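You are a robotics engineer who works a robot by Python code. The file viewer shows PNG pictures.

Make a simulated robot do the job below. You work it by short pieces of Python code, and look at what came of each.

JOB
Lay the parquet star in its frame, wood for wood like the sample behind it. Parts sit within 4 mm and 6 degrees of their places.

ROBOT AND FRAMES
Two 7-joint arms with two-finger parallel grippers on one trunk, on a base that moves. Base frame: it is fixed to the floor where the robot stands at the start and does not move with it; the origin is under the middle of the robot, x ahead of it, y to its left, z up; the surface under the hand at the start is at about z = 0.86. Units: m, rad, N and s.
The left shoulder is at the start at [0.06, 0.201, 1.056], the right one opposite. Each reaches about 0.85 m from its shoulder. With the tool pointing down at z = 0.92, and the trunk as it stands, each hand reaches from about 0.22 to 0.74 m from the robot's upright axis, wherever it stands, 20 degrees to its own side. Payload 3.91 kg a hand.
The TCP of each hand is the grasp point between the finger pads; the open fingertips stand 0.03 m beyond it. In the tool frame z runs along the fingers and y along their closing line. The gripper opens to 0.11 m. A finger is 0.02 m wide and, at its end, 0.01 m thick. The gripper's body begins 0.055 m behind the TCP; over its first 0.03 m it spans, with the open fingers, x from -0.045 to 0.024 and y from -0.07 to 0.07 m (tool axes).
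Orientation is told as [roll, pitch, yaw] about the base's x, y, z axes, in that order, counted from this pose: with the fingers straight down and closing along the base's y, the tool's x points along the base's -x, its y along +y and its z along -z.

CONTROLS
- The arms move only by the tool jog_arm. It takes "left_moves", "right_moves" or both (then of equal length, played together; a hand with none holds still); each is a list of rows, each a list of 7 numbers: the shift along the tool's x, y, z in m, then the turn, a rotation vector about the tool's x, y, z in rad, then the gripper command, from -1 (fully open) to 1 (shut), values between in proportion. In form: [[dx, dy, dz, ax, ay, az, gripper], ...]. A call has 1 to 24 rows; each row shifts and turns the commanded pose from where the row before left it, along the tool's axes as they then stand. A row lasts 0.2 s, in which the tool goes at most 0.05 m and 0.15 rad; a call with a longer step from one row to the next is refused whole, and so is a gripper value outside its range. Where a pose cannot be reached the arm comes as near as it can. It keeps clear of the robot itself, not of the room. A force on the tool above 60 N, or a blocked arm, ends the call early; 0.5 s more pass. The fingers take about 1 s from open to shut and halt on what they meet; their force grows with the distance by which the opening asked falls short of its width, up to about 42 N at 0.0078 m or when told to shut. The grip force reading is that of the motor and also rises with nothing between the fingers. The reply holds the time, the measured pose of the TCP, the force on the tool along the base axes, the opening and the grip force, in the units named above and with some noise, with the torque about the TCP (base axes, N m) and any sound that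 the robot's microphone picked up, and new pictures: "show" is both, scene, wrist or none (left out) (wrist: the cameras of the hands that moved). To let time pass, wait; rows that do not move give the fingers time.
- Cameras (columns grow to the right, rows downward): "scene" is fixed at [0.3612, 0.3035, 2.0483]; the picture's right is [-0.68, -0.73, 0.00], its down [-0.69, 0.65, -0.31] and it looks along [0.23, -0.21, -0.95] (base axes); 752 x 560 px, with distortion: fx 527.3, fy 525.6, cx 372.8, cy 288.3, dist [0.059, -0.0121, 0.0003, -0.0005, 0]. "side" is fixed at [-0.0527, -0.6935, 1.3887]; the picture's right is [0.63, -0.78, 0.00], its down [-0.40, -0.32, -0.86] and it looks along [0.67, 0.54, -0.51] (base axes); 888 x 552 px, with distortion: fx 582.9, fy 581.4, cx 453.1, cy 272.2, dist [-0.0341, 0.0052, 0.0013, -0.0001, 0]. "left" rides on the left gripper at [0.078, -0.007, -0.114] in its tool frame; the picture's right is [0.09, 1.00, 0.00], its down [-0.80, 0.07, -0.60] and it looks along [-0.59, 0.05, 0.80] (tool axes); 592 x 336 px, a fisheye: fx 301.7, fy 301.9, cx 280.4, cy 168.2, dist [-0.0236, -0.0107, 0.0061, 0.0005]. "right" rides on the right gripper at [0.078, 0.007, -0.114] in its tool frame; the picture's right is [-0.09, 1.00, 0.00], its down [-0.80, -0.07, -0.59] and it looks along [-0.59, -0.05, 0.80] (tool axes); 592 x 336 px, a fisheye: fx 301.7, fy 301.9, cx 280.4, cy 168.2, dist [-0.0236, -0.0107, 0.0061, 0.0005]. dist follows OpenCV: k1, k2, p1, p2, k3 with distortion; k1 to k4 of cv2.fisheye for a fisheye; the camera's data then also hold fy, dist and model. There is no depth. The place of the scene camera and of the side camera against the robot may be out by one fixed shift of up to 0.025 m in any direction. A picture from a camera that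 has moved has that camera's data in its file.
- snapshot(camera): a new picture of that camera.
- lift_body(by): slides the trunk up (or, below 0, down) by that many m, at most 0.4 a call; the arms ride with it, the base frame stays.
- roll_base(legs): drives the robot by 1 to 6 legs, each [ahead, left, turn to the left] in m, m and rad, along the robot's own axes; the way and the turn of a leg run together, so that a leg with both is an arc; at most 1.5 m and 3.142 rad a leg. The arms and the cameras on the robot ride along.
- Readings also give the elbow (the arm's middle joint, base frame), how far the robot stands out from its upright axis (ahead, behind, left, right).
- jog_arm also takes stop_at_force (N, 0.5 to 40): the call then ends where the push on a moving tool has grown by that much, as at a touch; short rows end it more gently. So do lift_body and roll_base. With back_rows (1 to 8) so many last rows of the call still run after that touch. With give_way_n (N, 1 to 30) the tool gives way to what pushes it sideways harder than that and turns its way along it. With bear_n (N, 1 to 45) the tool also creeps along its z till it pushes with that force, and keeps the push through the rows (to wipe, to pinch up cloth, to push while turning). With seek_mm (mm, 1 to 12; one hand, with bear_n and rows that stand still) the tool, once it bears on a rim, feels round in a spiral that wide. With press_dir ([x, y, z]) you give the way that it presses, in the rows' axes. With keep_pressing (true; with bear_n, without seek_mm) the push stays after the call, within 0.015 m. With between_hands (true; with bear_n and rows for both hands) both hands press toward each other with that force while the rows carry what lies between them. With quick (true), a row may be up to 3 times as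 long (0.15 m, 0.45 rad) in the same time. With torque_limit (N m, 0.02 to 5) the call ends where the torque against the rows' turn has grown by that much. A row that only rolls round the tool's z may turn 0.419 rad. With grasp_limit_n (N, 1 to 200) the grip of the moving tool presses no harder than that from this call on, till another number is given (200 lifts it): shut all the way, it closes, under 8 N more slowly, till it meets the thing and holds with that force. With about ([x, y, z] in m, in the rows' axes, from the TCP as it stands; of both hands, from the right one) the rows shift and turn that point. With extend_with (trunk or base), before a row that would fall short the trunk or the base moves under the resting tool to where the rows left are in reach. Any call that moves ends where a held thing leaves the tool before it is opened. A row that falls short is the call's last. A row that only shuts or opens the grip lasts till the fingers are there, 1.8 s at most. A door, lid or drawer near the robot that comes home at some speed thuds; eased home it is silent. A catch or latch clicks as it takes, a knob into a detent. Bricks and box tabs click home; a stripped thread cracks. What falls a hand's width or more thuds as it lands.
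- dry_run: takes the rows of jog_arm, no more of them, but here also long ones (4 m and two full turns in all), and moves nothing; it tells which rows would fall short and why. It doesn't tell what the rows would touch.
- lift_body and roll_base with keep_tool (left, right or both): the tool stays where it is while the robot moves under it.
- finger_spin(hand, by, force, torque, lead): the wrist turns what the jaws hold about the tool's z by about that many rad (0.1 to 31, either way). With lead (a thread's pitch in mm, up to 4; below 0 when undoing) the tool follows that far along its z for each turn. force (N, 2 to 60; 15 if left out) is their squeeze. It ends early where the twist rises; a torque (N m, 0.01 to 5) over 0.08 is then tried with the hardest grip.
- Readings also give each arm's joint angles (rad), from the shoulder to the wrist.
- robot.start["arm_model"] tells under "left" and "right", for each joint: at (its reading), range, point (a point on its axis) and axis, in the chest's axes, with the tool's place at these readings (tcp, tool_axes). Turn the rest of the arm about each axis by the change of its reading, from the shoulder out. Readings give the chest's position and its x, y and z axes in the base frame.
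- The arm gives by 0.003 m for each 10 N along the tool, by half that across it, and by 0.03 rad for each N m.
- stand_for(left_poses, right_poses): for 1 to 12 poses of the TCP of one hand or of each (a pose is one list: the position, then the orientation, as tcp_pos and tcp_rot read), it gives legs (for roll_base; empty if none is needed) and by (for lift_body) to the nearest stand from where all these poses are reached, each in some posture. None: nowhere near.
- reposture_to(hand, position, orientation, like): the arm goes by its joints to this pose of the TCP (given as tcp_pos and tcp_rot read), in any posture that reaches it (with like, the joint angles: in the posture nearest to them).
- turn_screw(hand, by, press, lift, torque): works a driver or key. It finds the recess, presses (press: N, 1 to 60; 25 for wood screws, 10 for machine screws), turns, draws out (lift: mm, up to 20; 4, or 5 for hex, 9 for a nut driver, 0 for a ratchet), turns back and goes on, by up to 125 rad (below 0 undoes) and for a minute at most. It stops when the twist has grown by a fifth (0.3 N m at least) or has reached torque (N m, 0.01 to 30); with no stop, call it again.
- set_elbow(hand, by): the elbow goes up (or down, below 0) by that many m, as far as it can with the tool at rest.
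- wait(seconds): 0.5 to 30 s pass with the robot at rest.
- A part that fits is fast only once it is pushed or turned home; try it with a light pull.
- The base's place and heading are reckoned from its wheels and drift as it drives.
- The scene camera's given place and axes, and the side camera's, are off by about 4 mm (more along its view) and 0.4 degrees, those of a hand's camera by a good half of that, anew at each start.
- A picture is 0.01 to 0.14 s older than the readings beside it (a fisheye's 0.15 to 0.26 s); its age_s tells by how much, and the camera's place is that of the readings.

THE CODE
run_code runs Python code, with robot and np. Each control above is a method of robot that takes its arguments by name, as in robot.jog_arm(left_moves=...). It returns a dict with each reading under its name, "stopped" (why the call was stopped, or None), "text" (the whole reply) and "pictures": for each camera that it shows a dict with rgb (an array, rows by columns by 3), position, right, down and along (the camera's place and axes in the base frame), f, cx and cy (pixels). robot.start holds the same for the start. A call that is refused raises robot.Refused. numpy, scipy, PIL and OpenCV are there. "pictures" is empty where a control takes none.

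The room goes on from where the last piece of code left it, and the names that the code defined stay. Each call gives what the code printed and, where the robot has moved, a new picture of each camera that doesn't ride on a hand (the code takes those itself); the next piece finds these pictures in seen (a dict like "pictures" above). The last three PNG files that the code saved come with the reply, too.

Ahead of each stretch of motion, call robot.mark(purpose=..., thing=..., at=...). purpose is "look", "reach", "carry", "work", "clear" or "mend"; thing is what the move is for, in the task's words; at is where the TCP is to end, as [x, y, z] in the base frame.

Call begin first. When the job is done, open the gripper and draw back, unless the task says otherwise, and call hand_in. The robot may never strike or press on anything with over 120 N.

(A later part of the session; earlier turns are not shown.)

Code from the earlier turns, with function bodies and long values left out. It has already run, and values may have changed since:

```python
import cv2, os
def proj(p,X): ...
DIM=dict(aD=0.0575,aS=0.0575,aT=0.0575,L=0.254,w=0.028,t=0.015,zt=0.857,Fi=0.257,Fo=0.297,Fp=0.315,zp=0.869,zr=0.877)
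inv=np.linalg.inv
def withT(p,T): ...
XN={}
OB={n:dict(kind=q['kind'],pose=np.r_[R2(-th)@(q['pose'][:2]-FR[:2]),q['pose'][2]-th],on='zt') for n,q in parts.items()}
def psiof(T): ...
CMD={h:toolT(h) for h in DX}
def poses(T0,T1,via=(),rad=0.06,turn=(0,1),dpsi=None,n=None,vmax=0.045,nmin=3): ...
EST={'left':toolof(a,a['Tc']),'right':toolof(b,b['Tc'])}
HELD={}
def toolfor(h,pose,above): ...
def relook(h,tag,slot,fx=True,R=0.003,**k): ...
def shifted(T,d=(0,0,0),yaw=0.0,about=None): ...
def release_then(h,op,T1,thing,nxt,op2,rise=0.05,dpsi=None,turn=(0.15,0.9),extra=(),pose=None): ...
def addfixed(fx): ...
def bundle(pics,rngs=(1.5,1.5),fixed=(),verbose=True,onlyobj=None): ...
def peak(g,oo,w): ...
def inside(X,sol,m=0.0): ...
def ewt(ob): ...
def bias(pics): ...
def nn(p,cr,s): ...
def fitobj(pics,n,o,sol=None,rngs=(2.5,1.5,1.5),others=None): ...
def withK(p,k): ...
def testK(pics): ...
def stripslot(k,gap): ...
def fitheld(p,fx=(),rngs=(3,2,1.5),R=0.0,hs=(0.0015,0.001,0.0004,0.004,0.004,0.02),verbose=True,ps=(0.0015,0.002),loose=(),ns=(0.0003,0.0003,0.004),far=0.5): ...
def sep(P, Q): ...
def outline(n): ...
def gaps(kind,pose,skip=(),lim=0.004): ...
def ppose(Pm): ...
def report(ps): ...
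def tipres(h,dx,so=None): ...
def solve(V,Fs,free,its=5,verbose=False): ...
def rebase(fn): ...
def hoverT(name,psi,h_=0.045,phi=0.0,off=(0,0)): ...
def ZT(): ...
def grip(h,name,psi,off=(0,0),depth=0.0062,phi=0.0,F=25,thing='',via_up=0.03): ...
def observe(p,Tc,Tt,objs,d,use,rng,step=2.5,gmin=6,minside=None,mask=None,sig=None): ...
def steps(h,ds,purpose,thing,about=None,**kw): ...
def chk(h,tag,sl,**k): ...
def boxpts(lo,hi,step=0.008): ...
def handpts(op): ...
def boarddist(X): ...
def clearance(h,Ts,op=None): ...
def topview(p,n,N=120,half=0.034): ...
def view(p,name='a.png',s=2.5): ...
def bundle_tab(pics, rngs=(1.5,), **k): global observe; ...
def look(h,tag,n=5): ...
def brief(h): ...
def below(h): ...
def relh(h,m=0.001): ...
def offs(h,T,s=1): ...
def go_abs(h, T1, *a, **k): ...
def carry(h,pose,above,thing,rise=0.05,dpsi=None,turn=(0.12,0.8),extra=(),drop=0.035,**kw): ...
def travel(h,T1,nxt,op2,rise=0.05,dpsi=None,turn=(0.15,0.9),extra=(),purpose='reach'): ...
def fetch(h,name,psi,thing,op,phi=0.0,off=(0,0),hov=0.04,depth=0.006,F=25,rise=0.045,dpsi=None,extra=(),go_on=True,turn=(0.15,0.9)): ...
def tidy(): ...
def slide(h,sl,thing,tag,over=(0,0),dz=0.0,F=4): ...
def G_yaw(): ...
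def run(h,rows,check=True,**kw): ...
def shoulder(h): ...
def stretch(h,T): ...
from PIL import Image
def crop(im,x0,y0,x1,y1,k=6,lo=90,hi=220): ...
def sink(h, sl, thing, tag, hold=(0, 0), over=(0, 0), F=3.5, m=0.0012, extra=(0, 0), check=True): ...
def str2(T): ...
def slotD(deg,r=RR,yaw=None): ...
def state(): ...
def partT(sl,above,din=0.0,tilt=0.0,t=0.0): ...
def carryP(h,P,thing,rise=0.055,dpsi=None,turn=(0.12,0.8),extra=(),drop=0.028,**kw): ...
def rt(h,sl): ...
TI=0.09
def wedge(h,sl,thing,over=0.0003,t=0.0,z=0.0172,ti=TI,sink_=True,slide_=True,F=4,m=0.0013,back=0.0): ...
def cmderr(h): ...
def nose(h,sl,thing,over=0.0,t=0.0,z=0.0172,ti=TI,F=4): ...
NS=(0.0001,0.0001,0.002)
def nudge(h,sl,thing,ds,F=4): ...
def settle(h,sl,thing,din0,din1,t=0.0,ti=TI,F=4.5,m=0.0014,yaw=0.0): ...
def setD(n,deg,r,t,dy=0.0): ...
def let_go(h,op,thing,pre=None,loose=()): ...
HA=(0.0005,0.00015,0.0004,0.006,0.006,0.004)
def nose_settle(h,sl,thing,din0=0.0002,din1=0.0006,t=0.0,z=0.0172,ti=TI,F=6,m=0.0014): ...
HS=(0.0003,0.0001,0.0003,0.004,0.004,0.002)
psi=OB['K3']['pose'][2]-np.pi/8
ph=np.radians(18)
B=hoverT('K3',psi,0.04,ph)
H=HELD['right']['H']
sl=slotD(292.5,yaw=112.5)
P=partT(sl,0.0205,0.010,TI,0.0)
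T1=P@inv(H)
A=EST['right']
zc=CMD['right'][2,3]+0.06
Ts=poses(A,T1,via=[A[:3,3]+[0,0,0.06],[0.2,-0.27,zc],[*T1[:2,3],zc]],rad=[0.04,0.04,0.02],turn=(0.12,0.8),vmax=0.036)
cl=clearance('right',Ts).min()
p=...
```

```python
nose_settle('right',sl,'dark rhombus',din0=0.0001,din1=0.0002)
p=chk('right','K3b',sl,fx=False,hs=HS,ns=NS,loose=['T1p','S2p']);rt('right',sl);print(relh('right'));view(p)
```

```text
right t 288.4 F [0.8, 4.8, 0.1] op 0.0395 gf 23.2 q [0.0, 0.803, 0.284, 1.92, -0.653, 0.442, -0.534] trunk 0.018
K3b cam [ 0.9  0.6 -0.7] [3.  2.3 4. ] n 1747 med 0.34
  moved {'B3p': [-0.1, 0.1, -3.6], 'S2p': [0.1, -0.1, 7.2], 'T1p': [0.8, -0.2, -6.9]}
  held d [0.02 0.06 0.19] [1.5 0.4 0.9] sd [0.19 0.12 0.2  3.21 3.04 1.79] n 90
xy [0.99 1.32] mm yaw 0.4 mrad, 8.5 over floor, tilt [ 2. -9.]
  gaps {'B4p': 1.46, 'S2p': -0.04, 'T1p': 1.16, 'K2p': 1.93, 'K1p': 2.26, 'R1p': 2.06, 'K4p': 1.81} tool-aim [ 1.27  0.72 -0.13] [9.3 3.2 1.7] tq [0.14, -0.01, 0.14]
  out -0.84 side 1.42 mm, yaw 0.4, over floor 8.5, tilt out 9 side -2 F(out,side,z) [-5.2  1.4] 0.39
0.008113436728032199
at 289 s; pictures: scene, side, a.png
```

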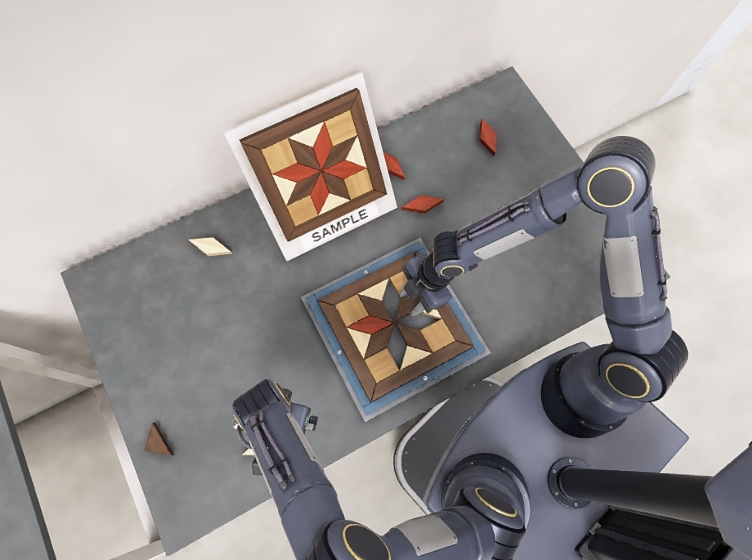

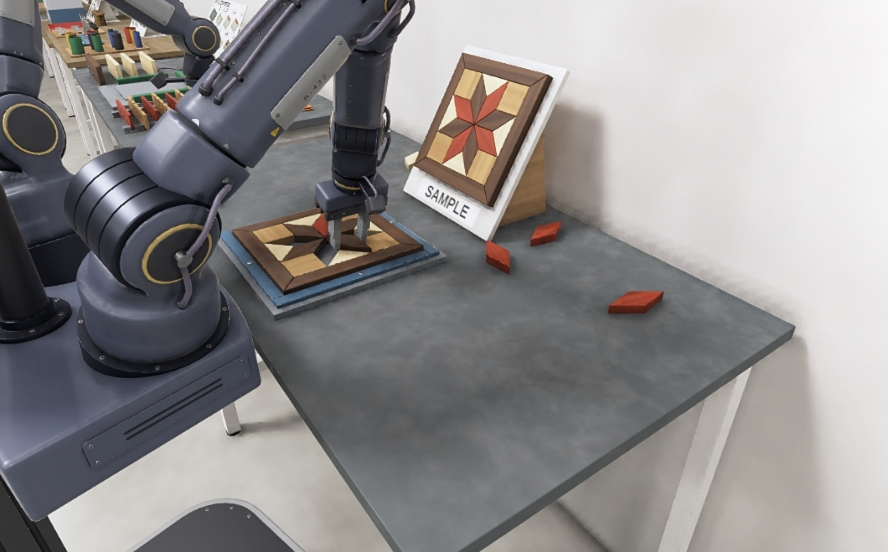

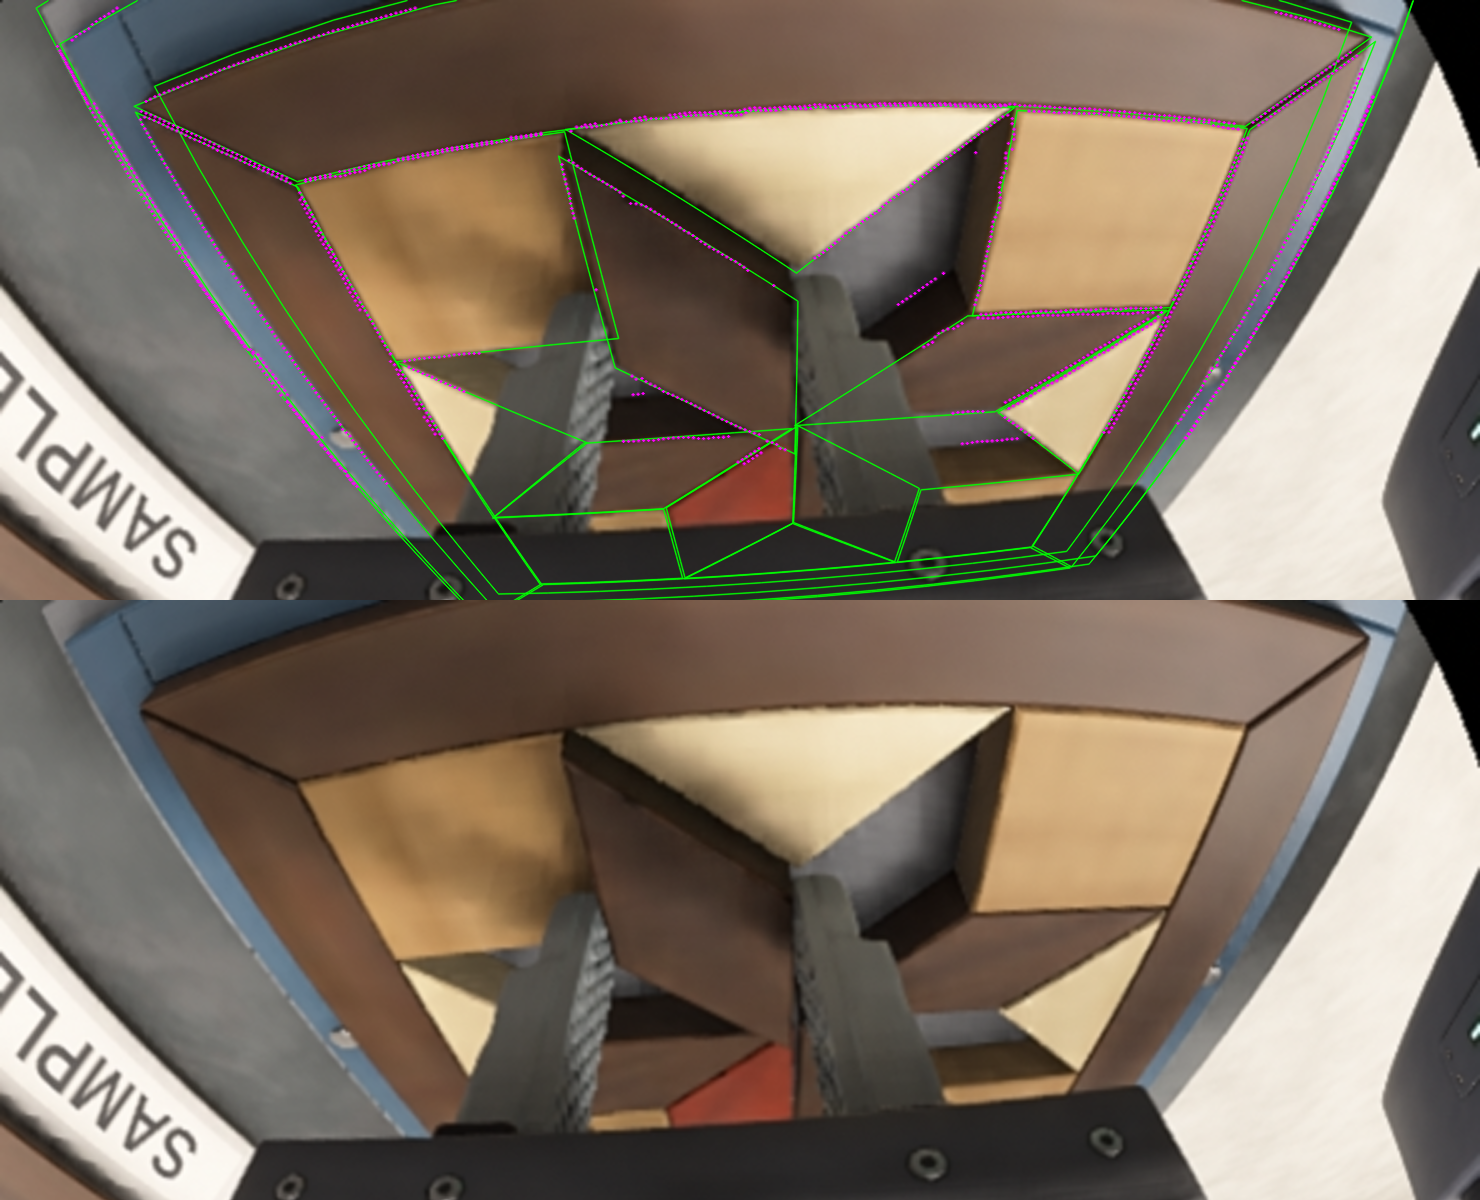

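```python
steps('right',[(-0.5,1.1,-0.2),(-1.3,1.6,-0.4)],'carry','dark rhombus',stop_at_force=6)
p=chk('right','K3c',sl,fx=False,hs=HS,ns=NS,loose=['T1p','S2p']);rt('right',sl);view(p)
```

```text
right t 289.5 F [1.2, 1.4, -0.3] op 0.0395 gf 23.7 q [-0.01, 0.805, 0.278, 1.92, -0.654, 0.442, -0.524] trunk 0.018
K3c cam [-0.5  0.6 -1.7] [3.4 1.4 4.4] n 1742 med 0.31
  held d [-0.09  0.04  0.09] [0.7 0.7 0.6] sd [0.19 0.12 0.2  3.2  3.03 1.77] n 92
xy [0.24 1.45] mm yaw -2.1 mrad, 7.9 over floor, tilt [ 1.  -1.1]
  gaps {'B4p': 1.54, 'S2p': 0.83, 'T1p': 0.81, 'K2p': 2.0, 'K1p': 1.64, 'R1p': 1.54, 'K4p': 1.14} tool-aim [ 0.55 -1.3  -0.12] [-7.2 -0.5 -1.7] tq [0.03, -0.06, 0.06]
  out -1.24 side 0.78 mm, yaw -2.1, over floor 7.9, tilt out 1 side 1 F(out,side,z) [-1.5  1.9] 0.19
at 290 s; pictures: scene, side, a.png
```

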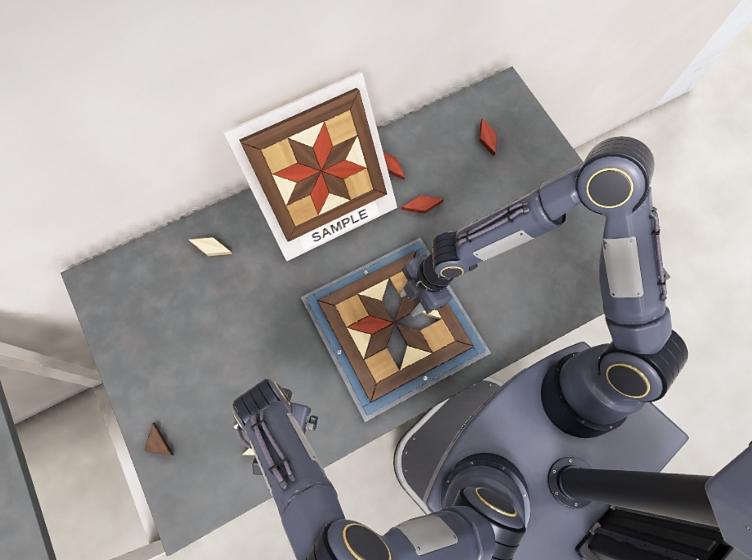

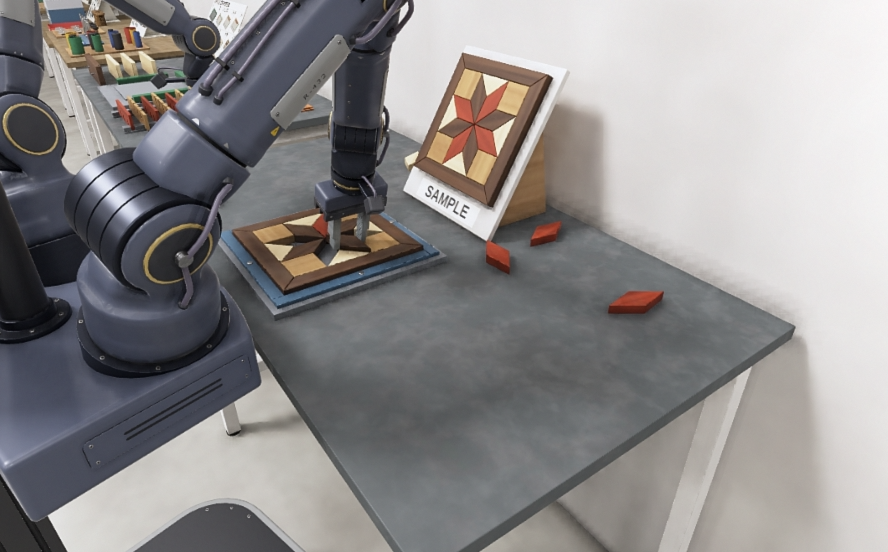

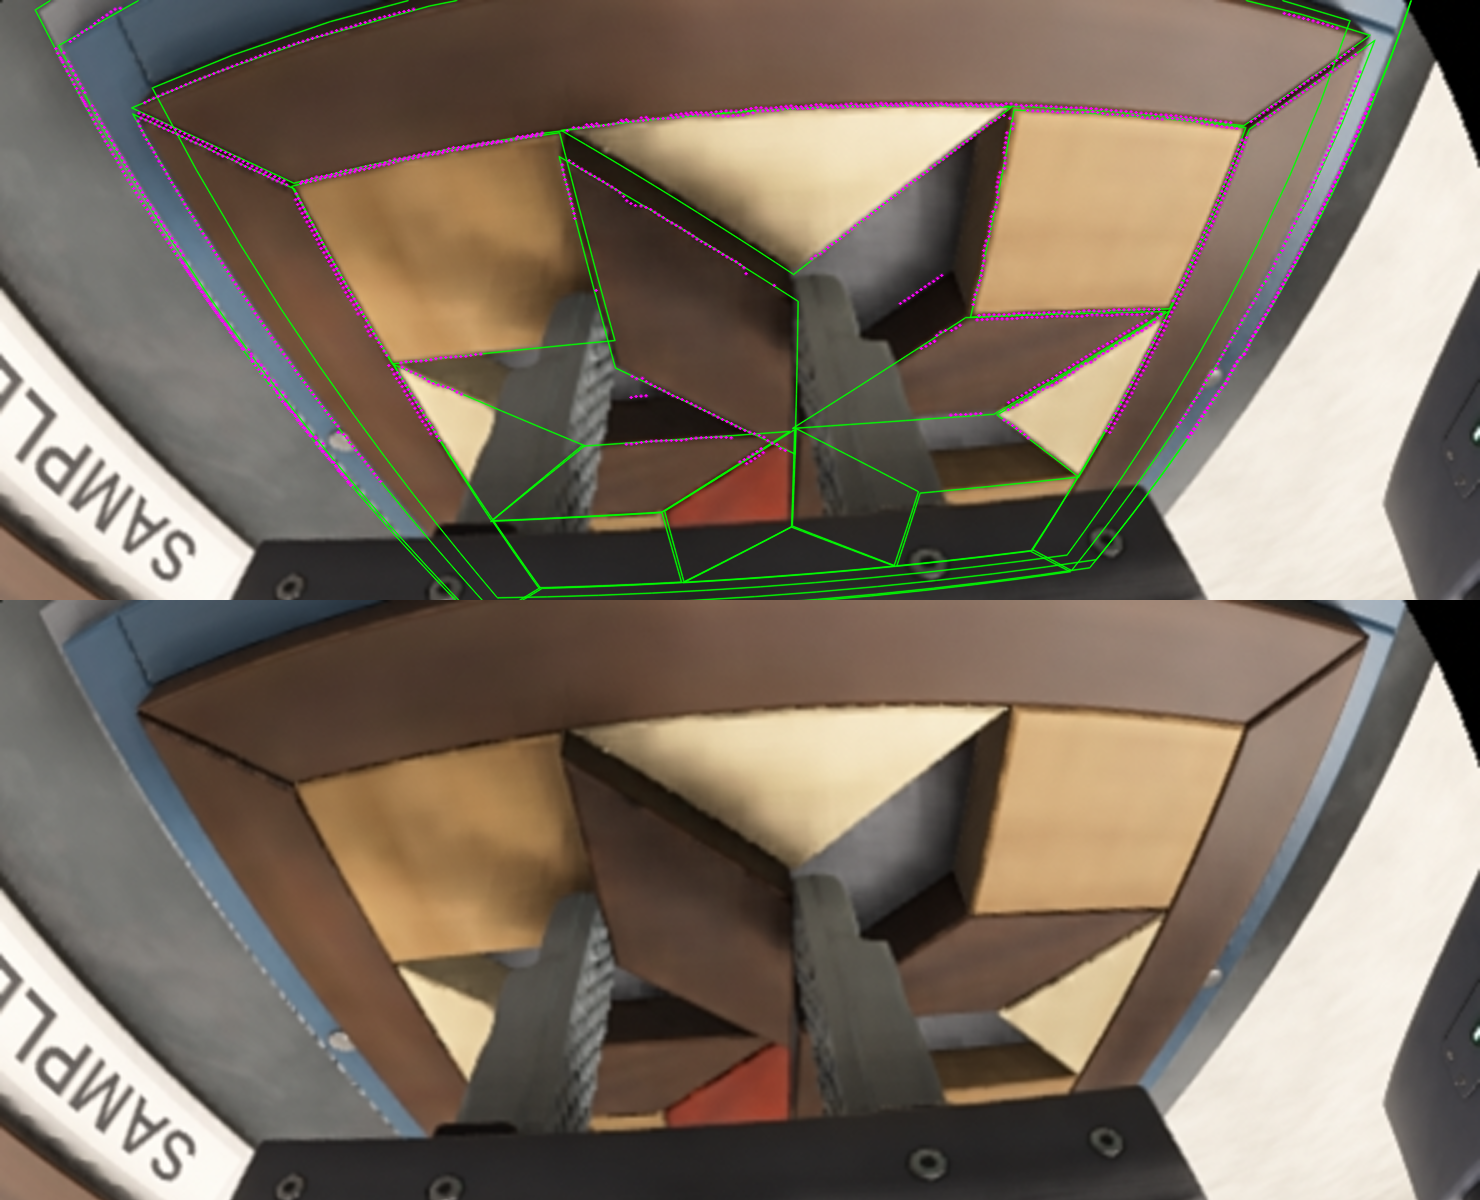

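```python
p=let_go('right',0.049,'dark rhombus',pre=(0.1,0.3,0),loose=['T1p','S2p']);state();view(p)
```

```text
right t 291.0 F [-0.6, 0.6, -0.4] op 0.0487 gf 0.1 q [-0.012, 0.808, 0.278, 1.913, -0.653, 0.456, -0.524] trunk 0.018
relK3p cam [1.  0.2 0.2] [-7.2  6.2  1.2] n 1856 med 0.33
  moved {'S2p': [-0.1, 0.0, 4.9], 'T1p': [-0.4, -0.3, 7.0], 'K3p': [0.3, -1.8, 28.1]}
S2p 71.60 -70.58 yaw 10.6 {'B4p': 0.57, 'B1p': 0.03, 'T2p': 1.3, 'T1p': 1.88, 'K3p': -0.42}
S4p -71.23 71.33 yaw 3.0 {'B3p': -0.05, 'B2p': 0.43, 'T3p': 1.95, 'K1p': 1.15, 'T4p': 1.12}
S3p -70.91 -70.75 yaw 9.2 {'B4p': 0.79, 'B3p': 0.76, 'T1p': 1.63, 'T4p': 2.02, 'K4p': 0.59}
S1p 71.64 71.15 yaw -1.7 {'B2p': 0.82, 'B1p': -0.31, 'T2p': 0.96, 'T3p': 1.93, 'K2p': 0.11, 'R1p': 1.4}
T2p 79.79 0.74 yaw -7.4 {'B1p': 0.01, 'S2p': 1.3, 'S1p': 0.96, 'K2p': 0.06}
T1p 0.38 -79.62 yaw 4.5 {'B4p': 0.42, 'S2p': 1.88, 'S3p': 1.63, 'K3p': 0.38}
T3p 0.27 79.74 yaw 3.7 {'B2p': 0.69, 'S4p': 1.95, 'S1p': 1.93, 'K1p': 0.92, 'R1p': 0.67}
K2p slot 22.5 r 55.79 t 0.38 yaw 0.6 {'B1p': -0.11, 'S1p': 0.11, 'T2p': 0.06, 'K1p': 2.79, 'R1p': 0.97, 'K4p': 1.94}
K1p slot 112.5 r 53.90 t 0.08 yaw -4.3 {'B2p': 1.73, 'S4p': 1.15, 'T3p': 0.92, 'K2p': 2.79, 'R1p': 0.87, 'K4p': 1.13, 'K3p': 1.73}
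R1p slot 67.5 r 54.39 t -0.11 yaw -2.1 {'B2p': 1.58, 'S1p': 1.4, 'T3p': 0.67, 'K2p': 0.97, 'K1p': 0.87, 'K4p': 1.71, 'K3p': 2.83}
T4p -79.72 0.56 yaw -0.1 {'B3p': 0.38, 'S4p': 1.12, 'S3p': 2.02, 'K4p': 1.31}
K4p slot -157.5 r 53.41 t 0.14 yaw -8.4 {'B3p': 2.2, 'S3p': 0.59, 'K2p': 1.94, 'K1p': 1.13, 'R1p': 1.71, 'T4p': 1.31, 'K3p': 1.44}
K3p slot -67.5 r 55.59 t 0.56 yaw 26.0 {'B4p': 0.58, 'S2p': -0.42, 'T1p': 0.38, 'K1p': 1.73, 'R1p': 2.83, 'K4p': 1.44}
at 292 s; pictures: scene, side, a.png
```

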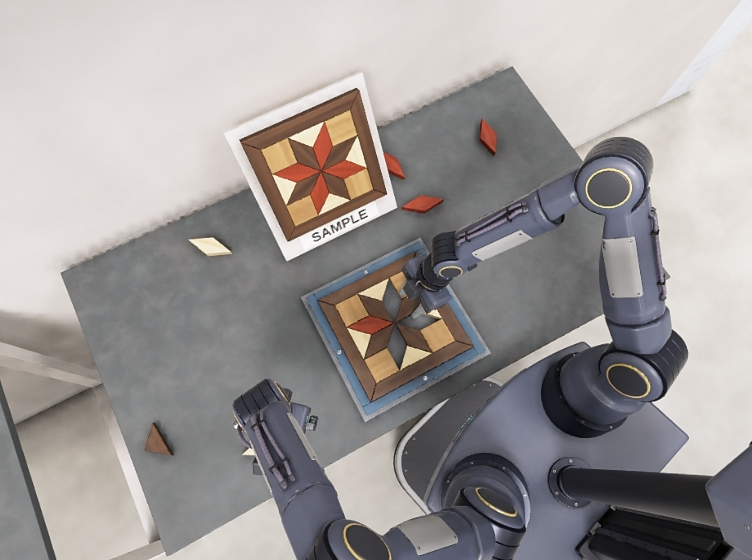

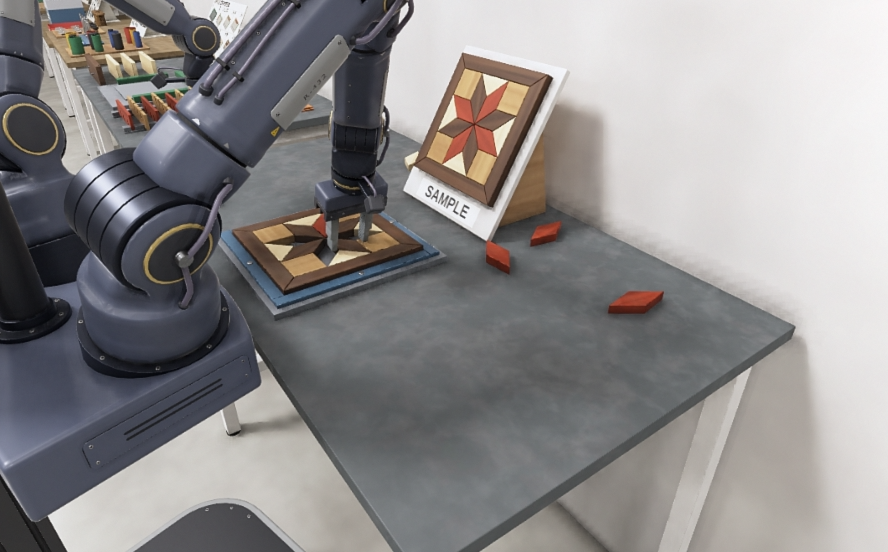

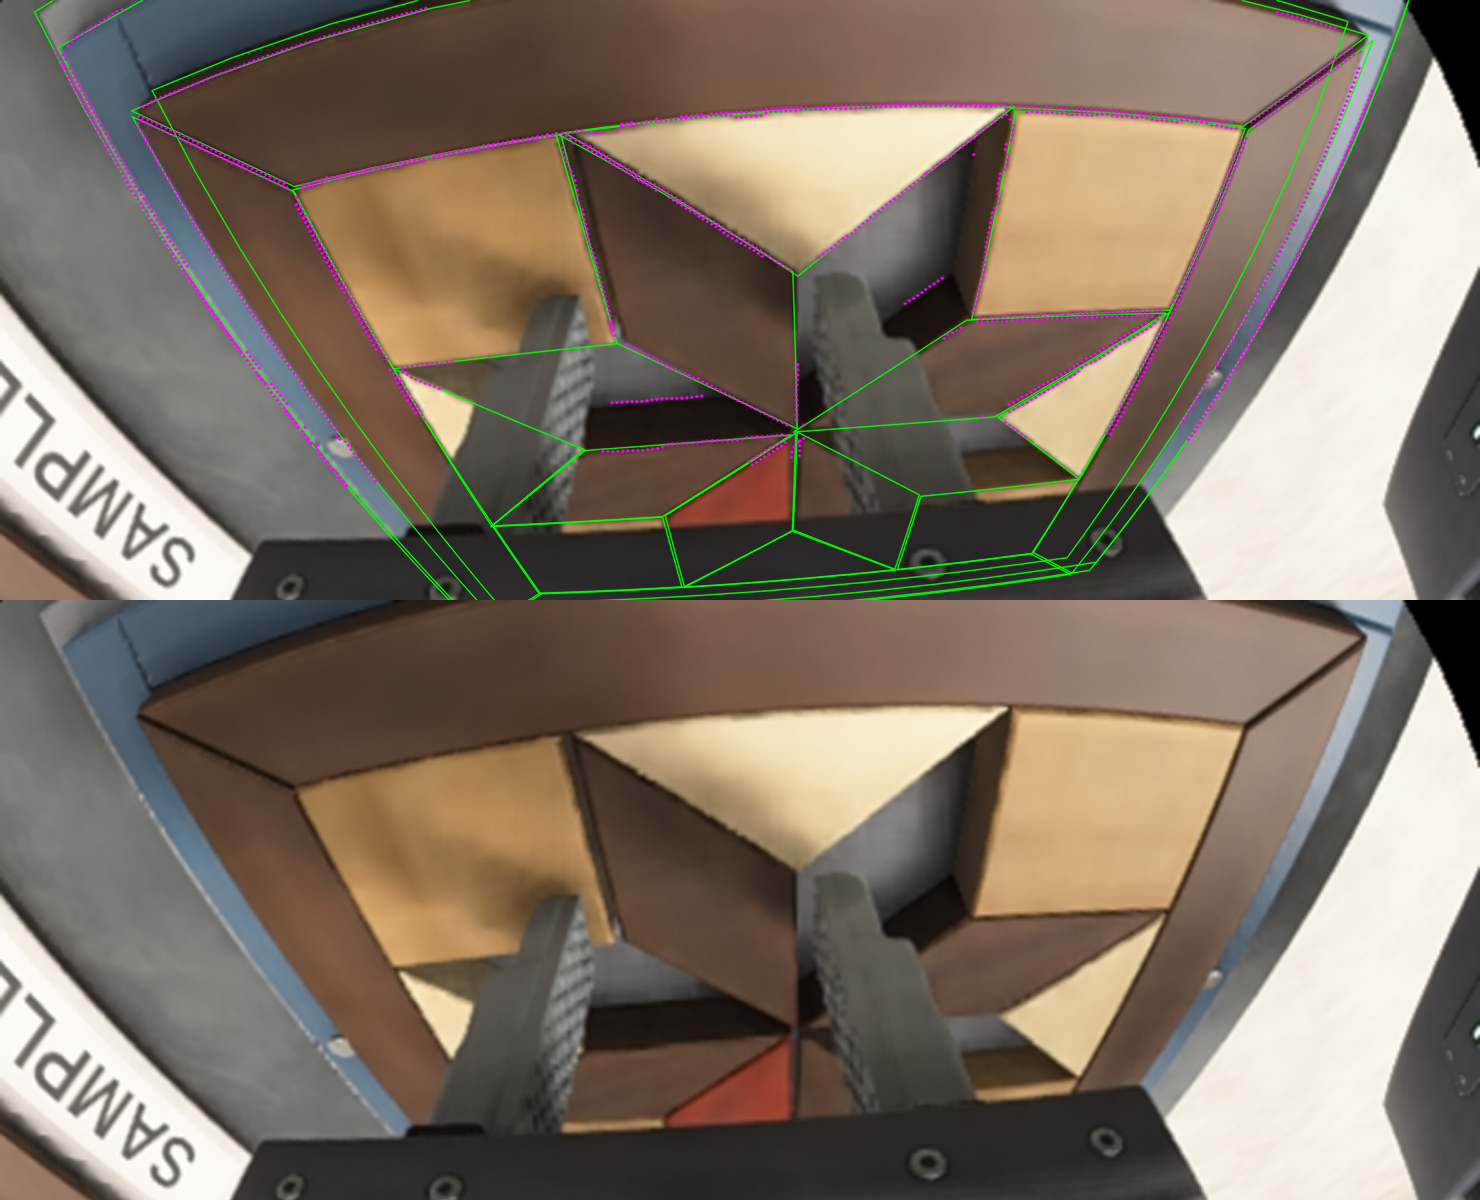

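```python
def rectv(p,box=(-0.11,0.11,-0.11,0.11),k=6000,gam=0.7,lines=True,held=True):
    x=np.arange(box[1],box[0],-1/k);y=np.arange(box[3],box[2],-1/k);a_,b_=np.meshgrid(x,y,indexing='ij')
    X=np.stack([a_,b_,np.full_like(a_,DIM['zp']+0.016)],-1);uv=proj(withT(p,p['Tc']),X).astype(np.float32)
    im=cv2.remap(np.array(p['rgb'],np.float32),uv[...,0],uv[...,1],cv2.INTER_CUBIC);im=(np.clip(im/255,0,1)**gam*255).astype(np.uint8).copy()
    if lines:
        for n,o in OB.items():
            if o['on']=='zp':
                P=outline(n);pts=np.c_[(box[3]-P[:,1])*k,(box[1]-P[:,0])*k];cv2.polylines(im,[np.round(pts*16).astype(np.int32)],True,(0,255,0),1,cv2.LINE_AA,4)
    return im
Image.fromarray(rectv(p,(-0.11,0.11,-0.11,0.06),7000)).save('a.png')
```

```text
at 292 s; pictures: a.png
```

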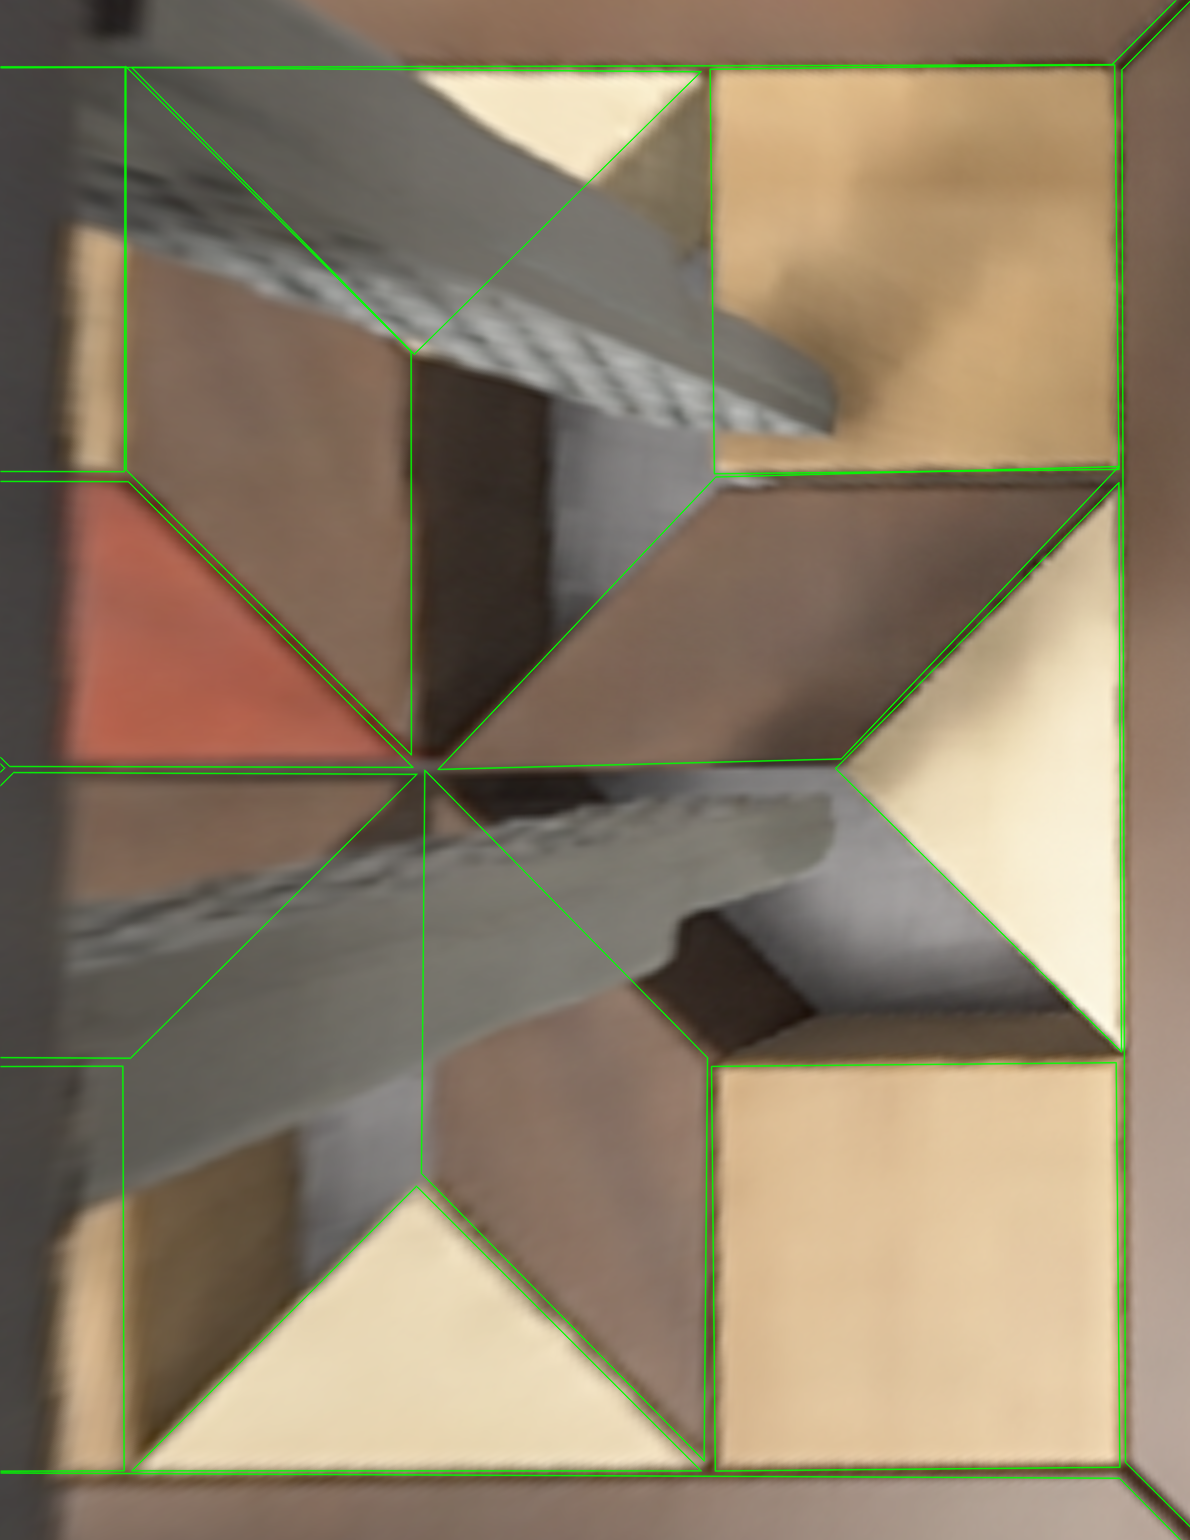

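```python
setD('K3p',292.5,55.0,-0.8,0);setD('K4p',202.5,54.1,0.2,-4);OB['S2p']['pose'][2]-=0.008;tidy()
psi=OB['R2']['pose'][2]+np.pi/8
A=EST['right'];B=hoverT('R2',psi,0.04);Ts=poses(A,B,via=[A[:3,3]+[0,0,0.04],[0.16,-0.21,A[2,3]+0.04]],rad=0.035,turn=(0.15,0.9),vmax=0.042)
print(np.degrees(psi),clearance('right',Ts+[hoverT('R2',psi,-0.006)],0.056).round(3))
B2=hoverT('R2',psi-np.pi/4,0.04);print(clearance('right',[B2,hoverT('R2',psi-np.pi/4,-0.006)],0.056).round(3))
```

```text
95.67858608892638 [0.196 0.198 0.198 0.178 0.153 0.128 0.109 0.09  0.065 0.051 0.049 0.036]
[0.061 0.044]
at 292 s; pictures: none, as the robot has not moved
```

```python
p=fetch('right','R2',psi,'red rhombus',0.056,depth=0.0056,F=25,rise=0.04,extra=[[0.16,-0.21,CMD['right'][2,3]+0.04]]);cmderr('right');print(HELD['right']['H'][:3,3]*1e3);view(p)
```

```text
right t 294.0 F [0.2, 0.1, -0.6] op 0.0553 gf 0.0 q [0.208, 0.979, 0.284, 1.126, -0.654, 1.131, -1.147] trunk 0.018
hovR2 cam [-1.8  2.6 -0.3] [ 0.8 -5.5 -0.5] n 767 med 0.43
  moved {'R2': [0.8, 0.0, 2.8]}
right t 296.7 F [0.4, -0.7, 0.5] op 0.0397 gf 24.3 q [0.225, 1.047, 0.26, 1.14, -0.674, 1.051, -1.14] trunk 0.018
gripR2 cam [-0.1  0.2 -0.1] [-0.2  0.4  0.3] n 590 med 0.31
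  held d [ 0.43 -0.04  0.81] [-0.4  1.1 -1.5] sd [0.21 0.1  0.31 2.96 2.93 2.02] n 121
tool-aim [-1.3 -0.4  0.2] moved by the grip: xy [-2.22  0.32] mm yaw 6.6 mrad, -12.2 over floor, tilt [0.7 1.4] tip in part [-0.46 -0.92 11.53] op 0.0397
true-expected [ 1.   0.2 -0.4] [0.7 0.8 1.1]
[-0.76092798  0.6421121  41.53113309]
at 297 s; pictures: scene, side, a.png
```

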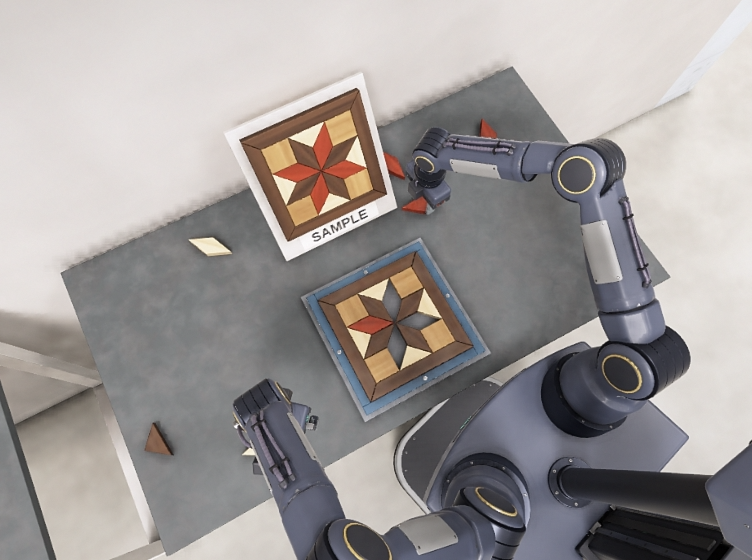

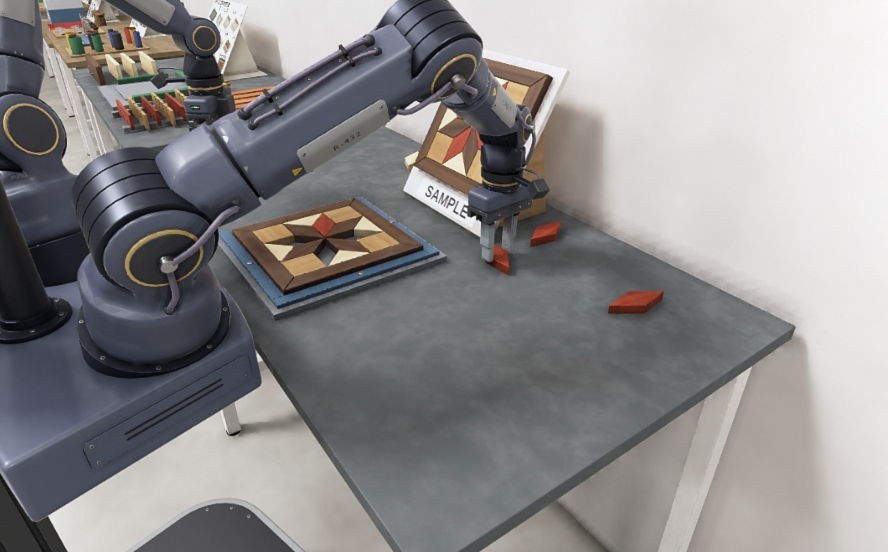

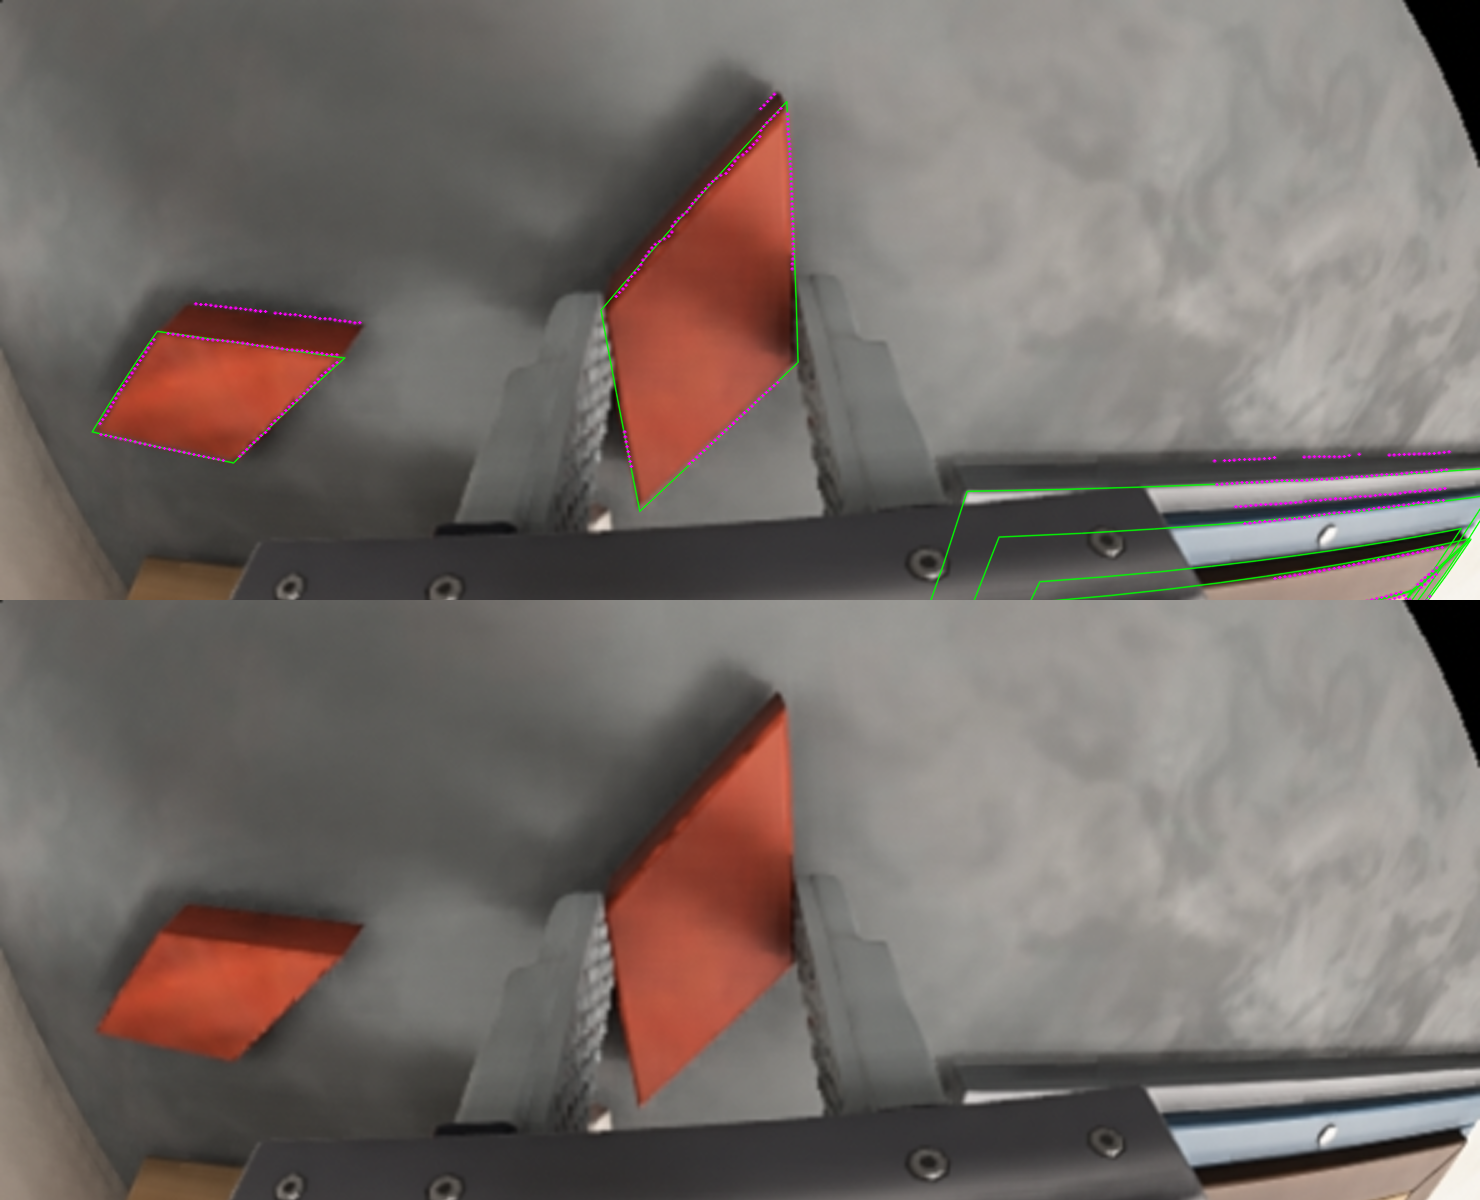

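```python
def on_table(h,keep_=0.2):
    # the part lay on the table when gripped: slide the fit along the camera's ray to that height
    H=HELD[h]['H'];Pm=EST[h]@H;dz=(DIM['zt']-Pm[2,3])*(1-keep_);ray_=(EST[h]@XN[h])[:3,3]-Pm[:3,3];d=ray_/ray_[2]*dz
    H[:3,3]+=EST[h][:3,:3].T@d;print('held',(H[:3,3]*1e3).round(2))
on_table('right');H=HELD['right']['H']
HA=(0.0004,0.00015,0.0001,0.004,0.004,0.004);HS=(0.0002,0.0001,0.00005,0.002,0.002,0.002)
sl=slotD(247.5,yaw=67.5);P=partT(sl,0.0205,0.010,TI,0.0);T1=P@inv(H);print(np.degrees(psiof(T1)),relh('right'))
A=EST['right'];zc=CMD['right'][2,3]+0.06
Ts=poses(A,T1,via=[A[:3,3]+[0,0,0.06],[*T1[:2,3],zc]],rad=[0.04,0.02],turn=(0.12,0.8),vmax=0.036);cl=clearance('right',Ts);print(cl.round(3))
if cl.argmin()<=1:
    carryP('right',P,'red rhombus',rise=0.06)
    p=chk('right','R2a',sl,fx=False,R=0.005,hs=HA,ns=NS);rt('right',sl);cmderr('right');view(p)
```

```text
held [-0.37  0.67 40.75]
89.67110820531032 0.006331480041726827
[0.016 0.015 0.018 0.032 0.055 0.076 0.098 0.124 0.152 0.179 0.207 0.233 0.246 0.244 0.242]
right t 300.4 F [0.2, 0.3, 0.2] op 0.0397 gf 24.6 q [-0.271, 0.796, 0.209, 1.923, -0.752, 0.641, -0.23] trunk 0.018
R2a cam [-1.1  1.5  0.5] [-0.6  3.3  2.2] n 1804 med 0.27
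  held d [0.01 0.01 0.04] [-0.1  2.4  0.9] sd [0.14 0.08 0.1  3.73 3.69 2.01] n 115
xy [ 5.79 10.15] mm yaw -2.4 mrad, 21.8 over floor, tilt [-32.2 -82.2]
  gaps {'T1p': 3.7, 'K2p': -2.85, 'K1p': -1.45, 'R1p': -1.73, 'K4p': -2.3, 'K3p': -5.11} tool-aim [2.06 0.85 1.31] [ 1.6  2.3 -1.2] tq [0.0, -0.01, 0.0]
  out -11.59 side 1.46 mm, yaw -2.4, over floor 21.8, tilt out 88 side 2 F(out,side,z) [-0.5 -0.3] -0.07
true-expected [2.1 0.9 1.3] [ 1.6  2.3 -1.2]
at 301 s; pictures: scene, side, a.png
```

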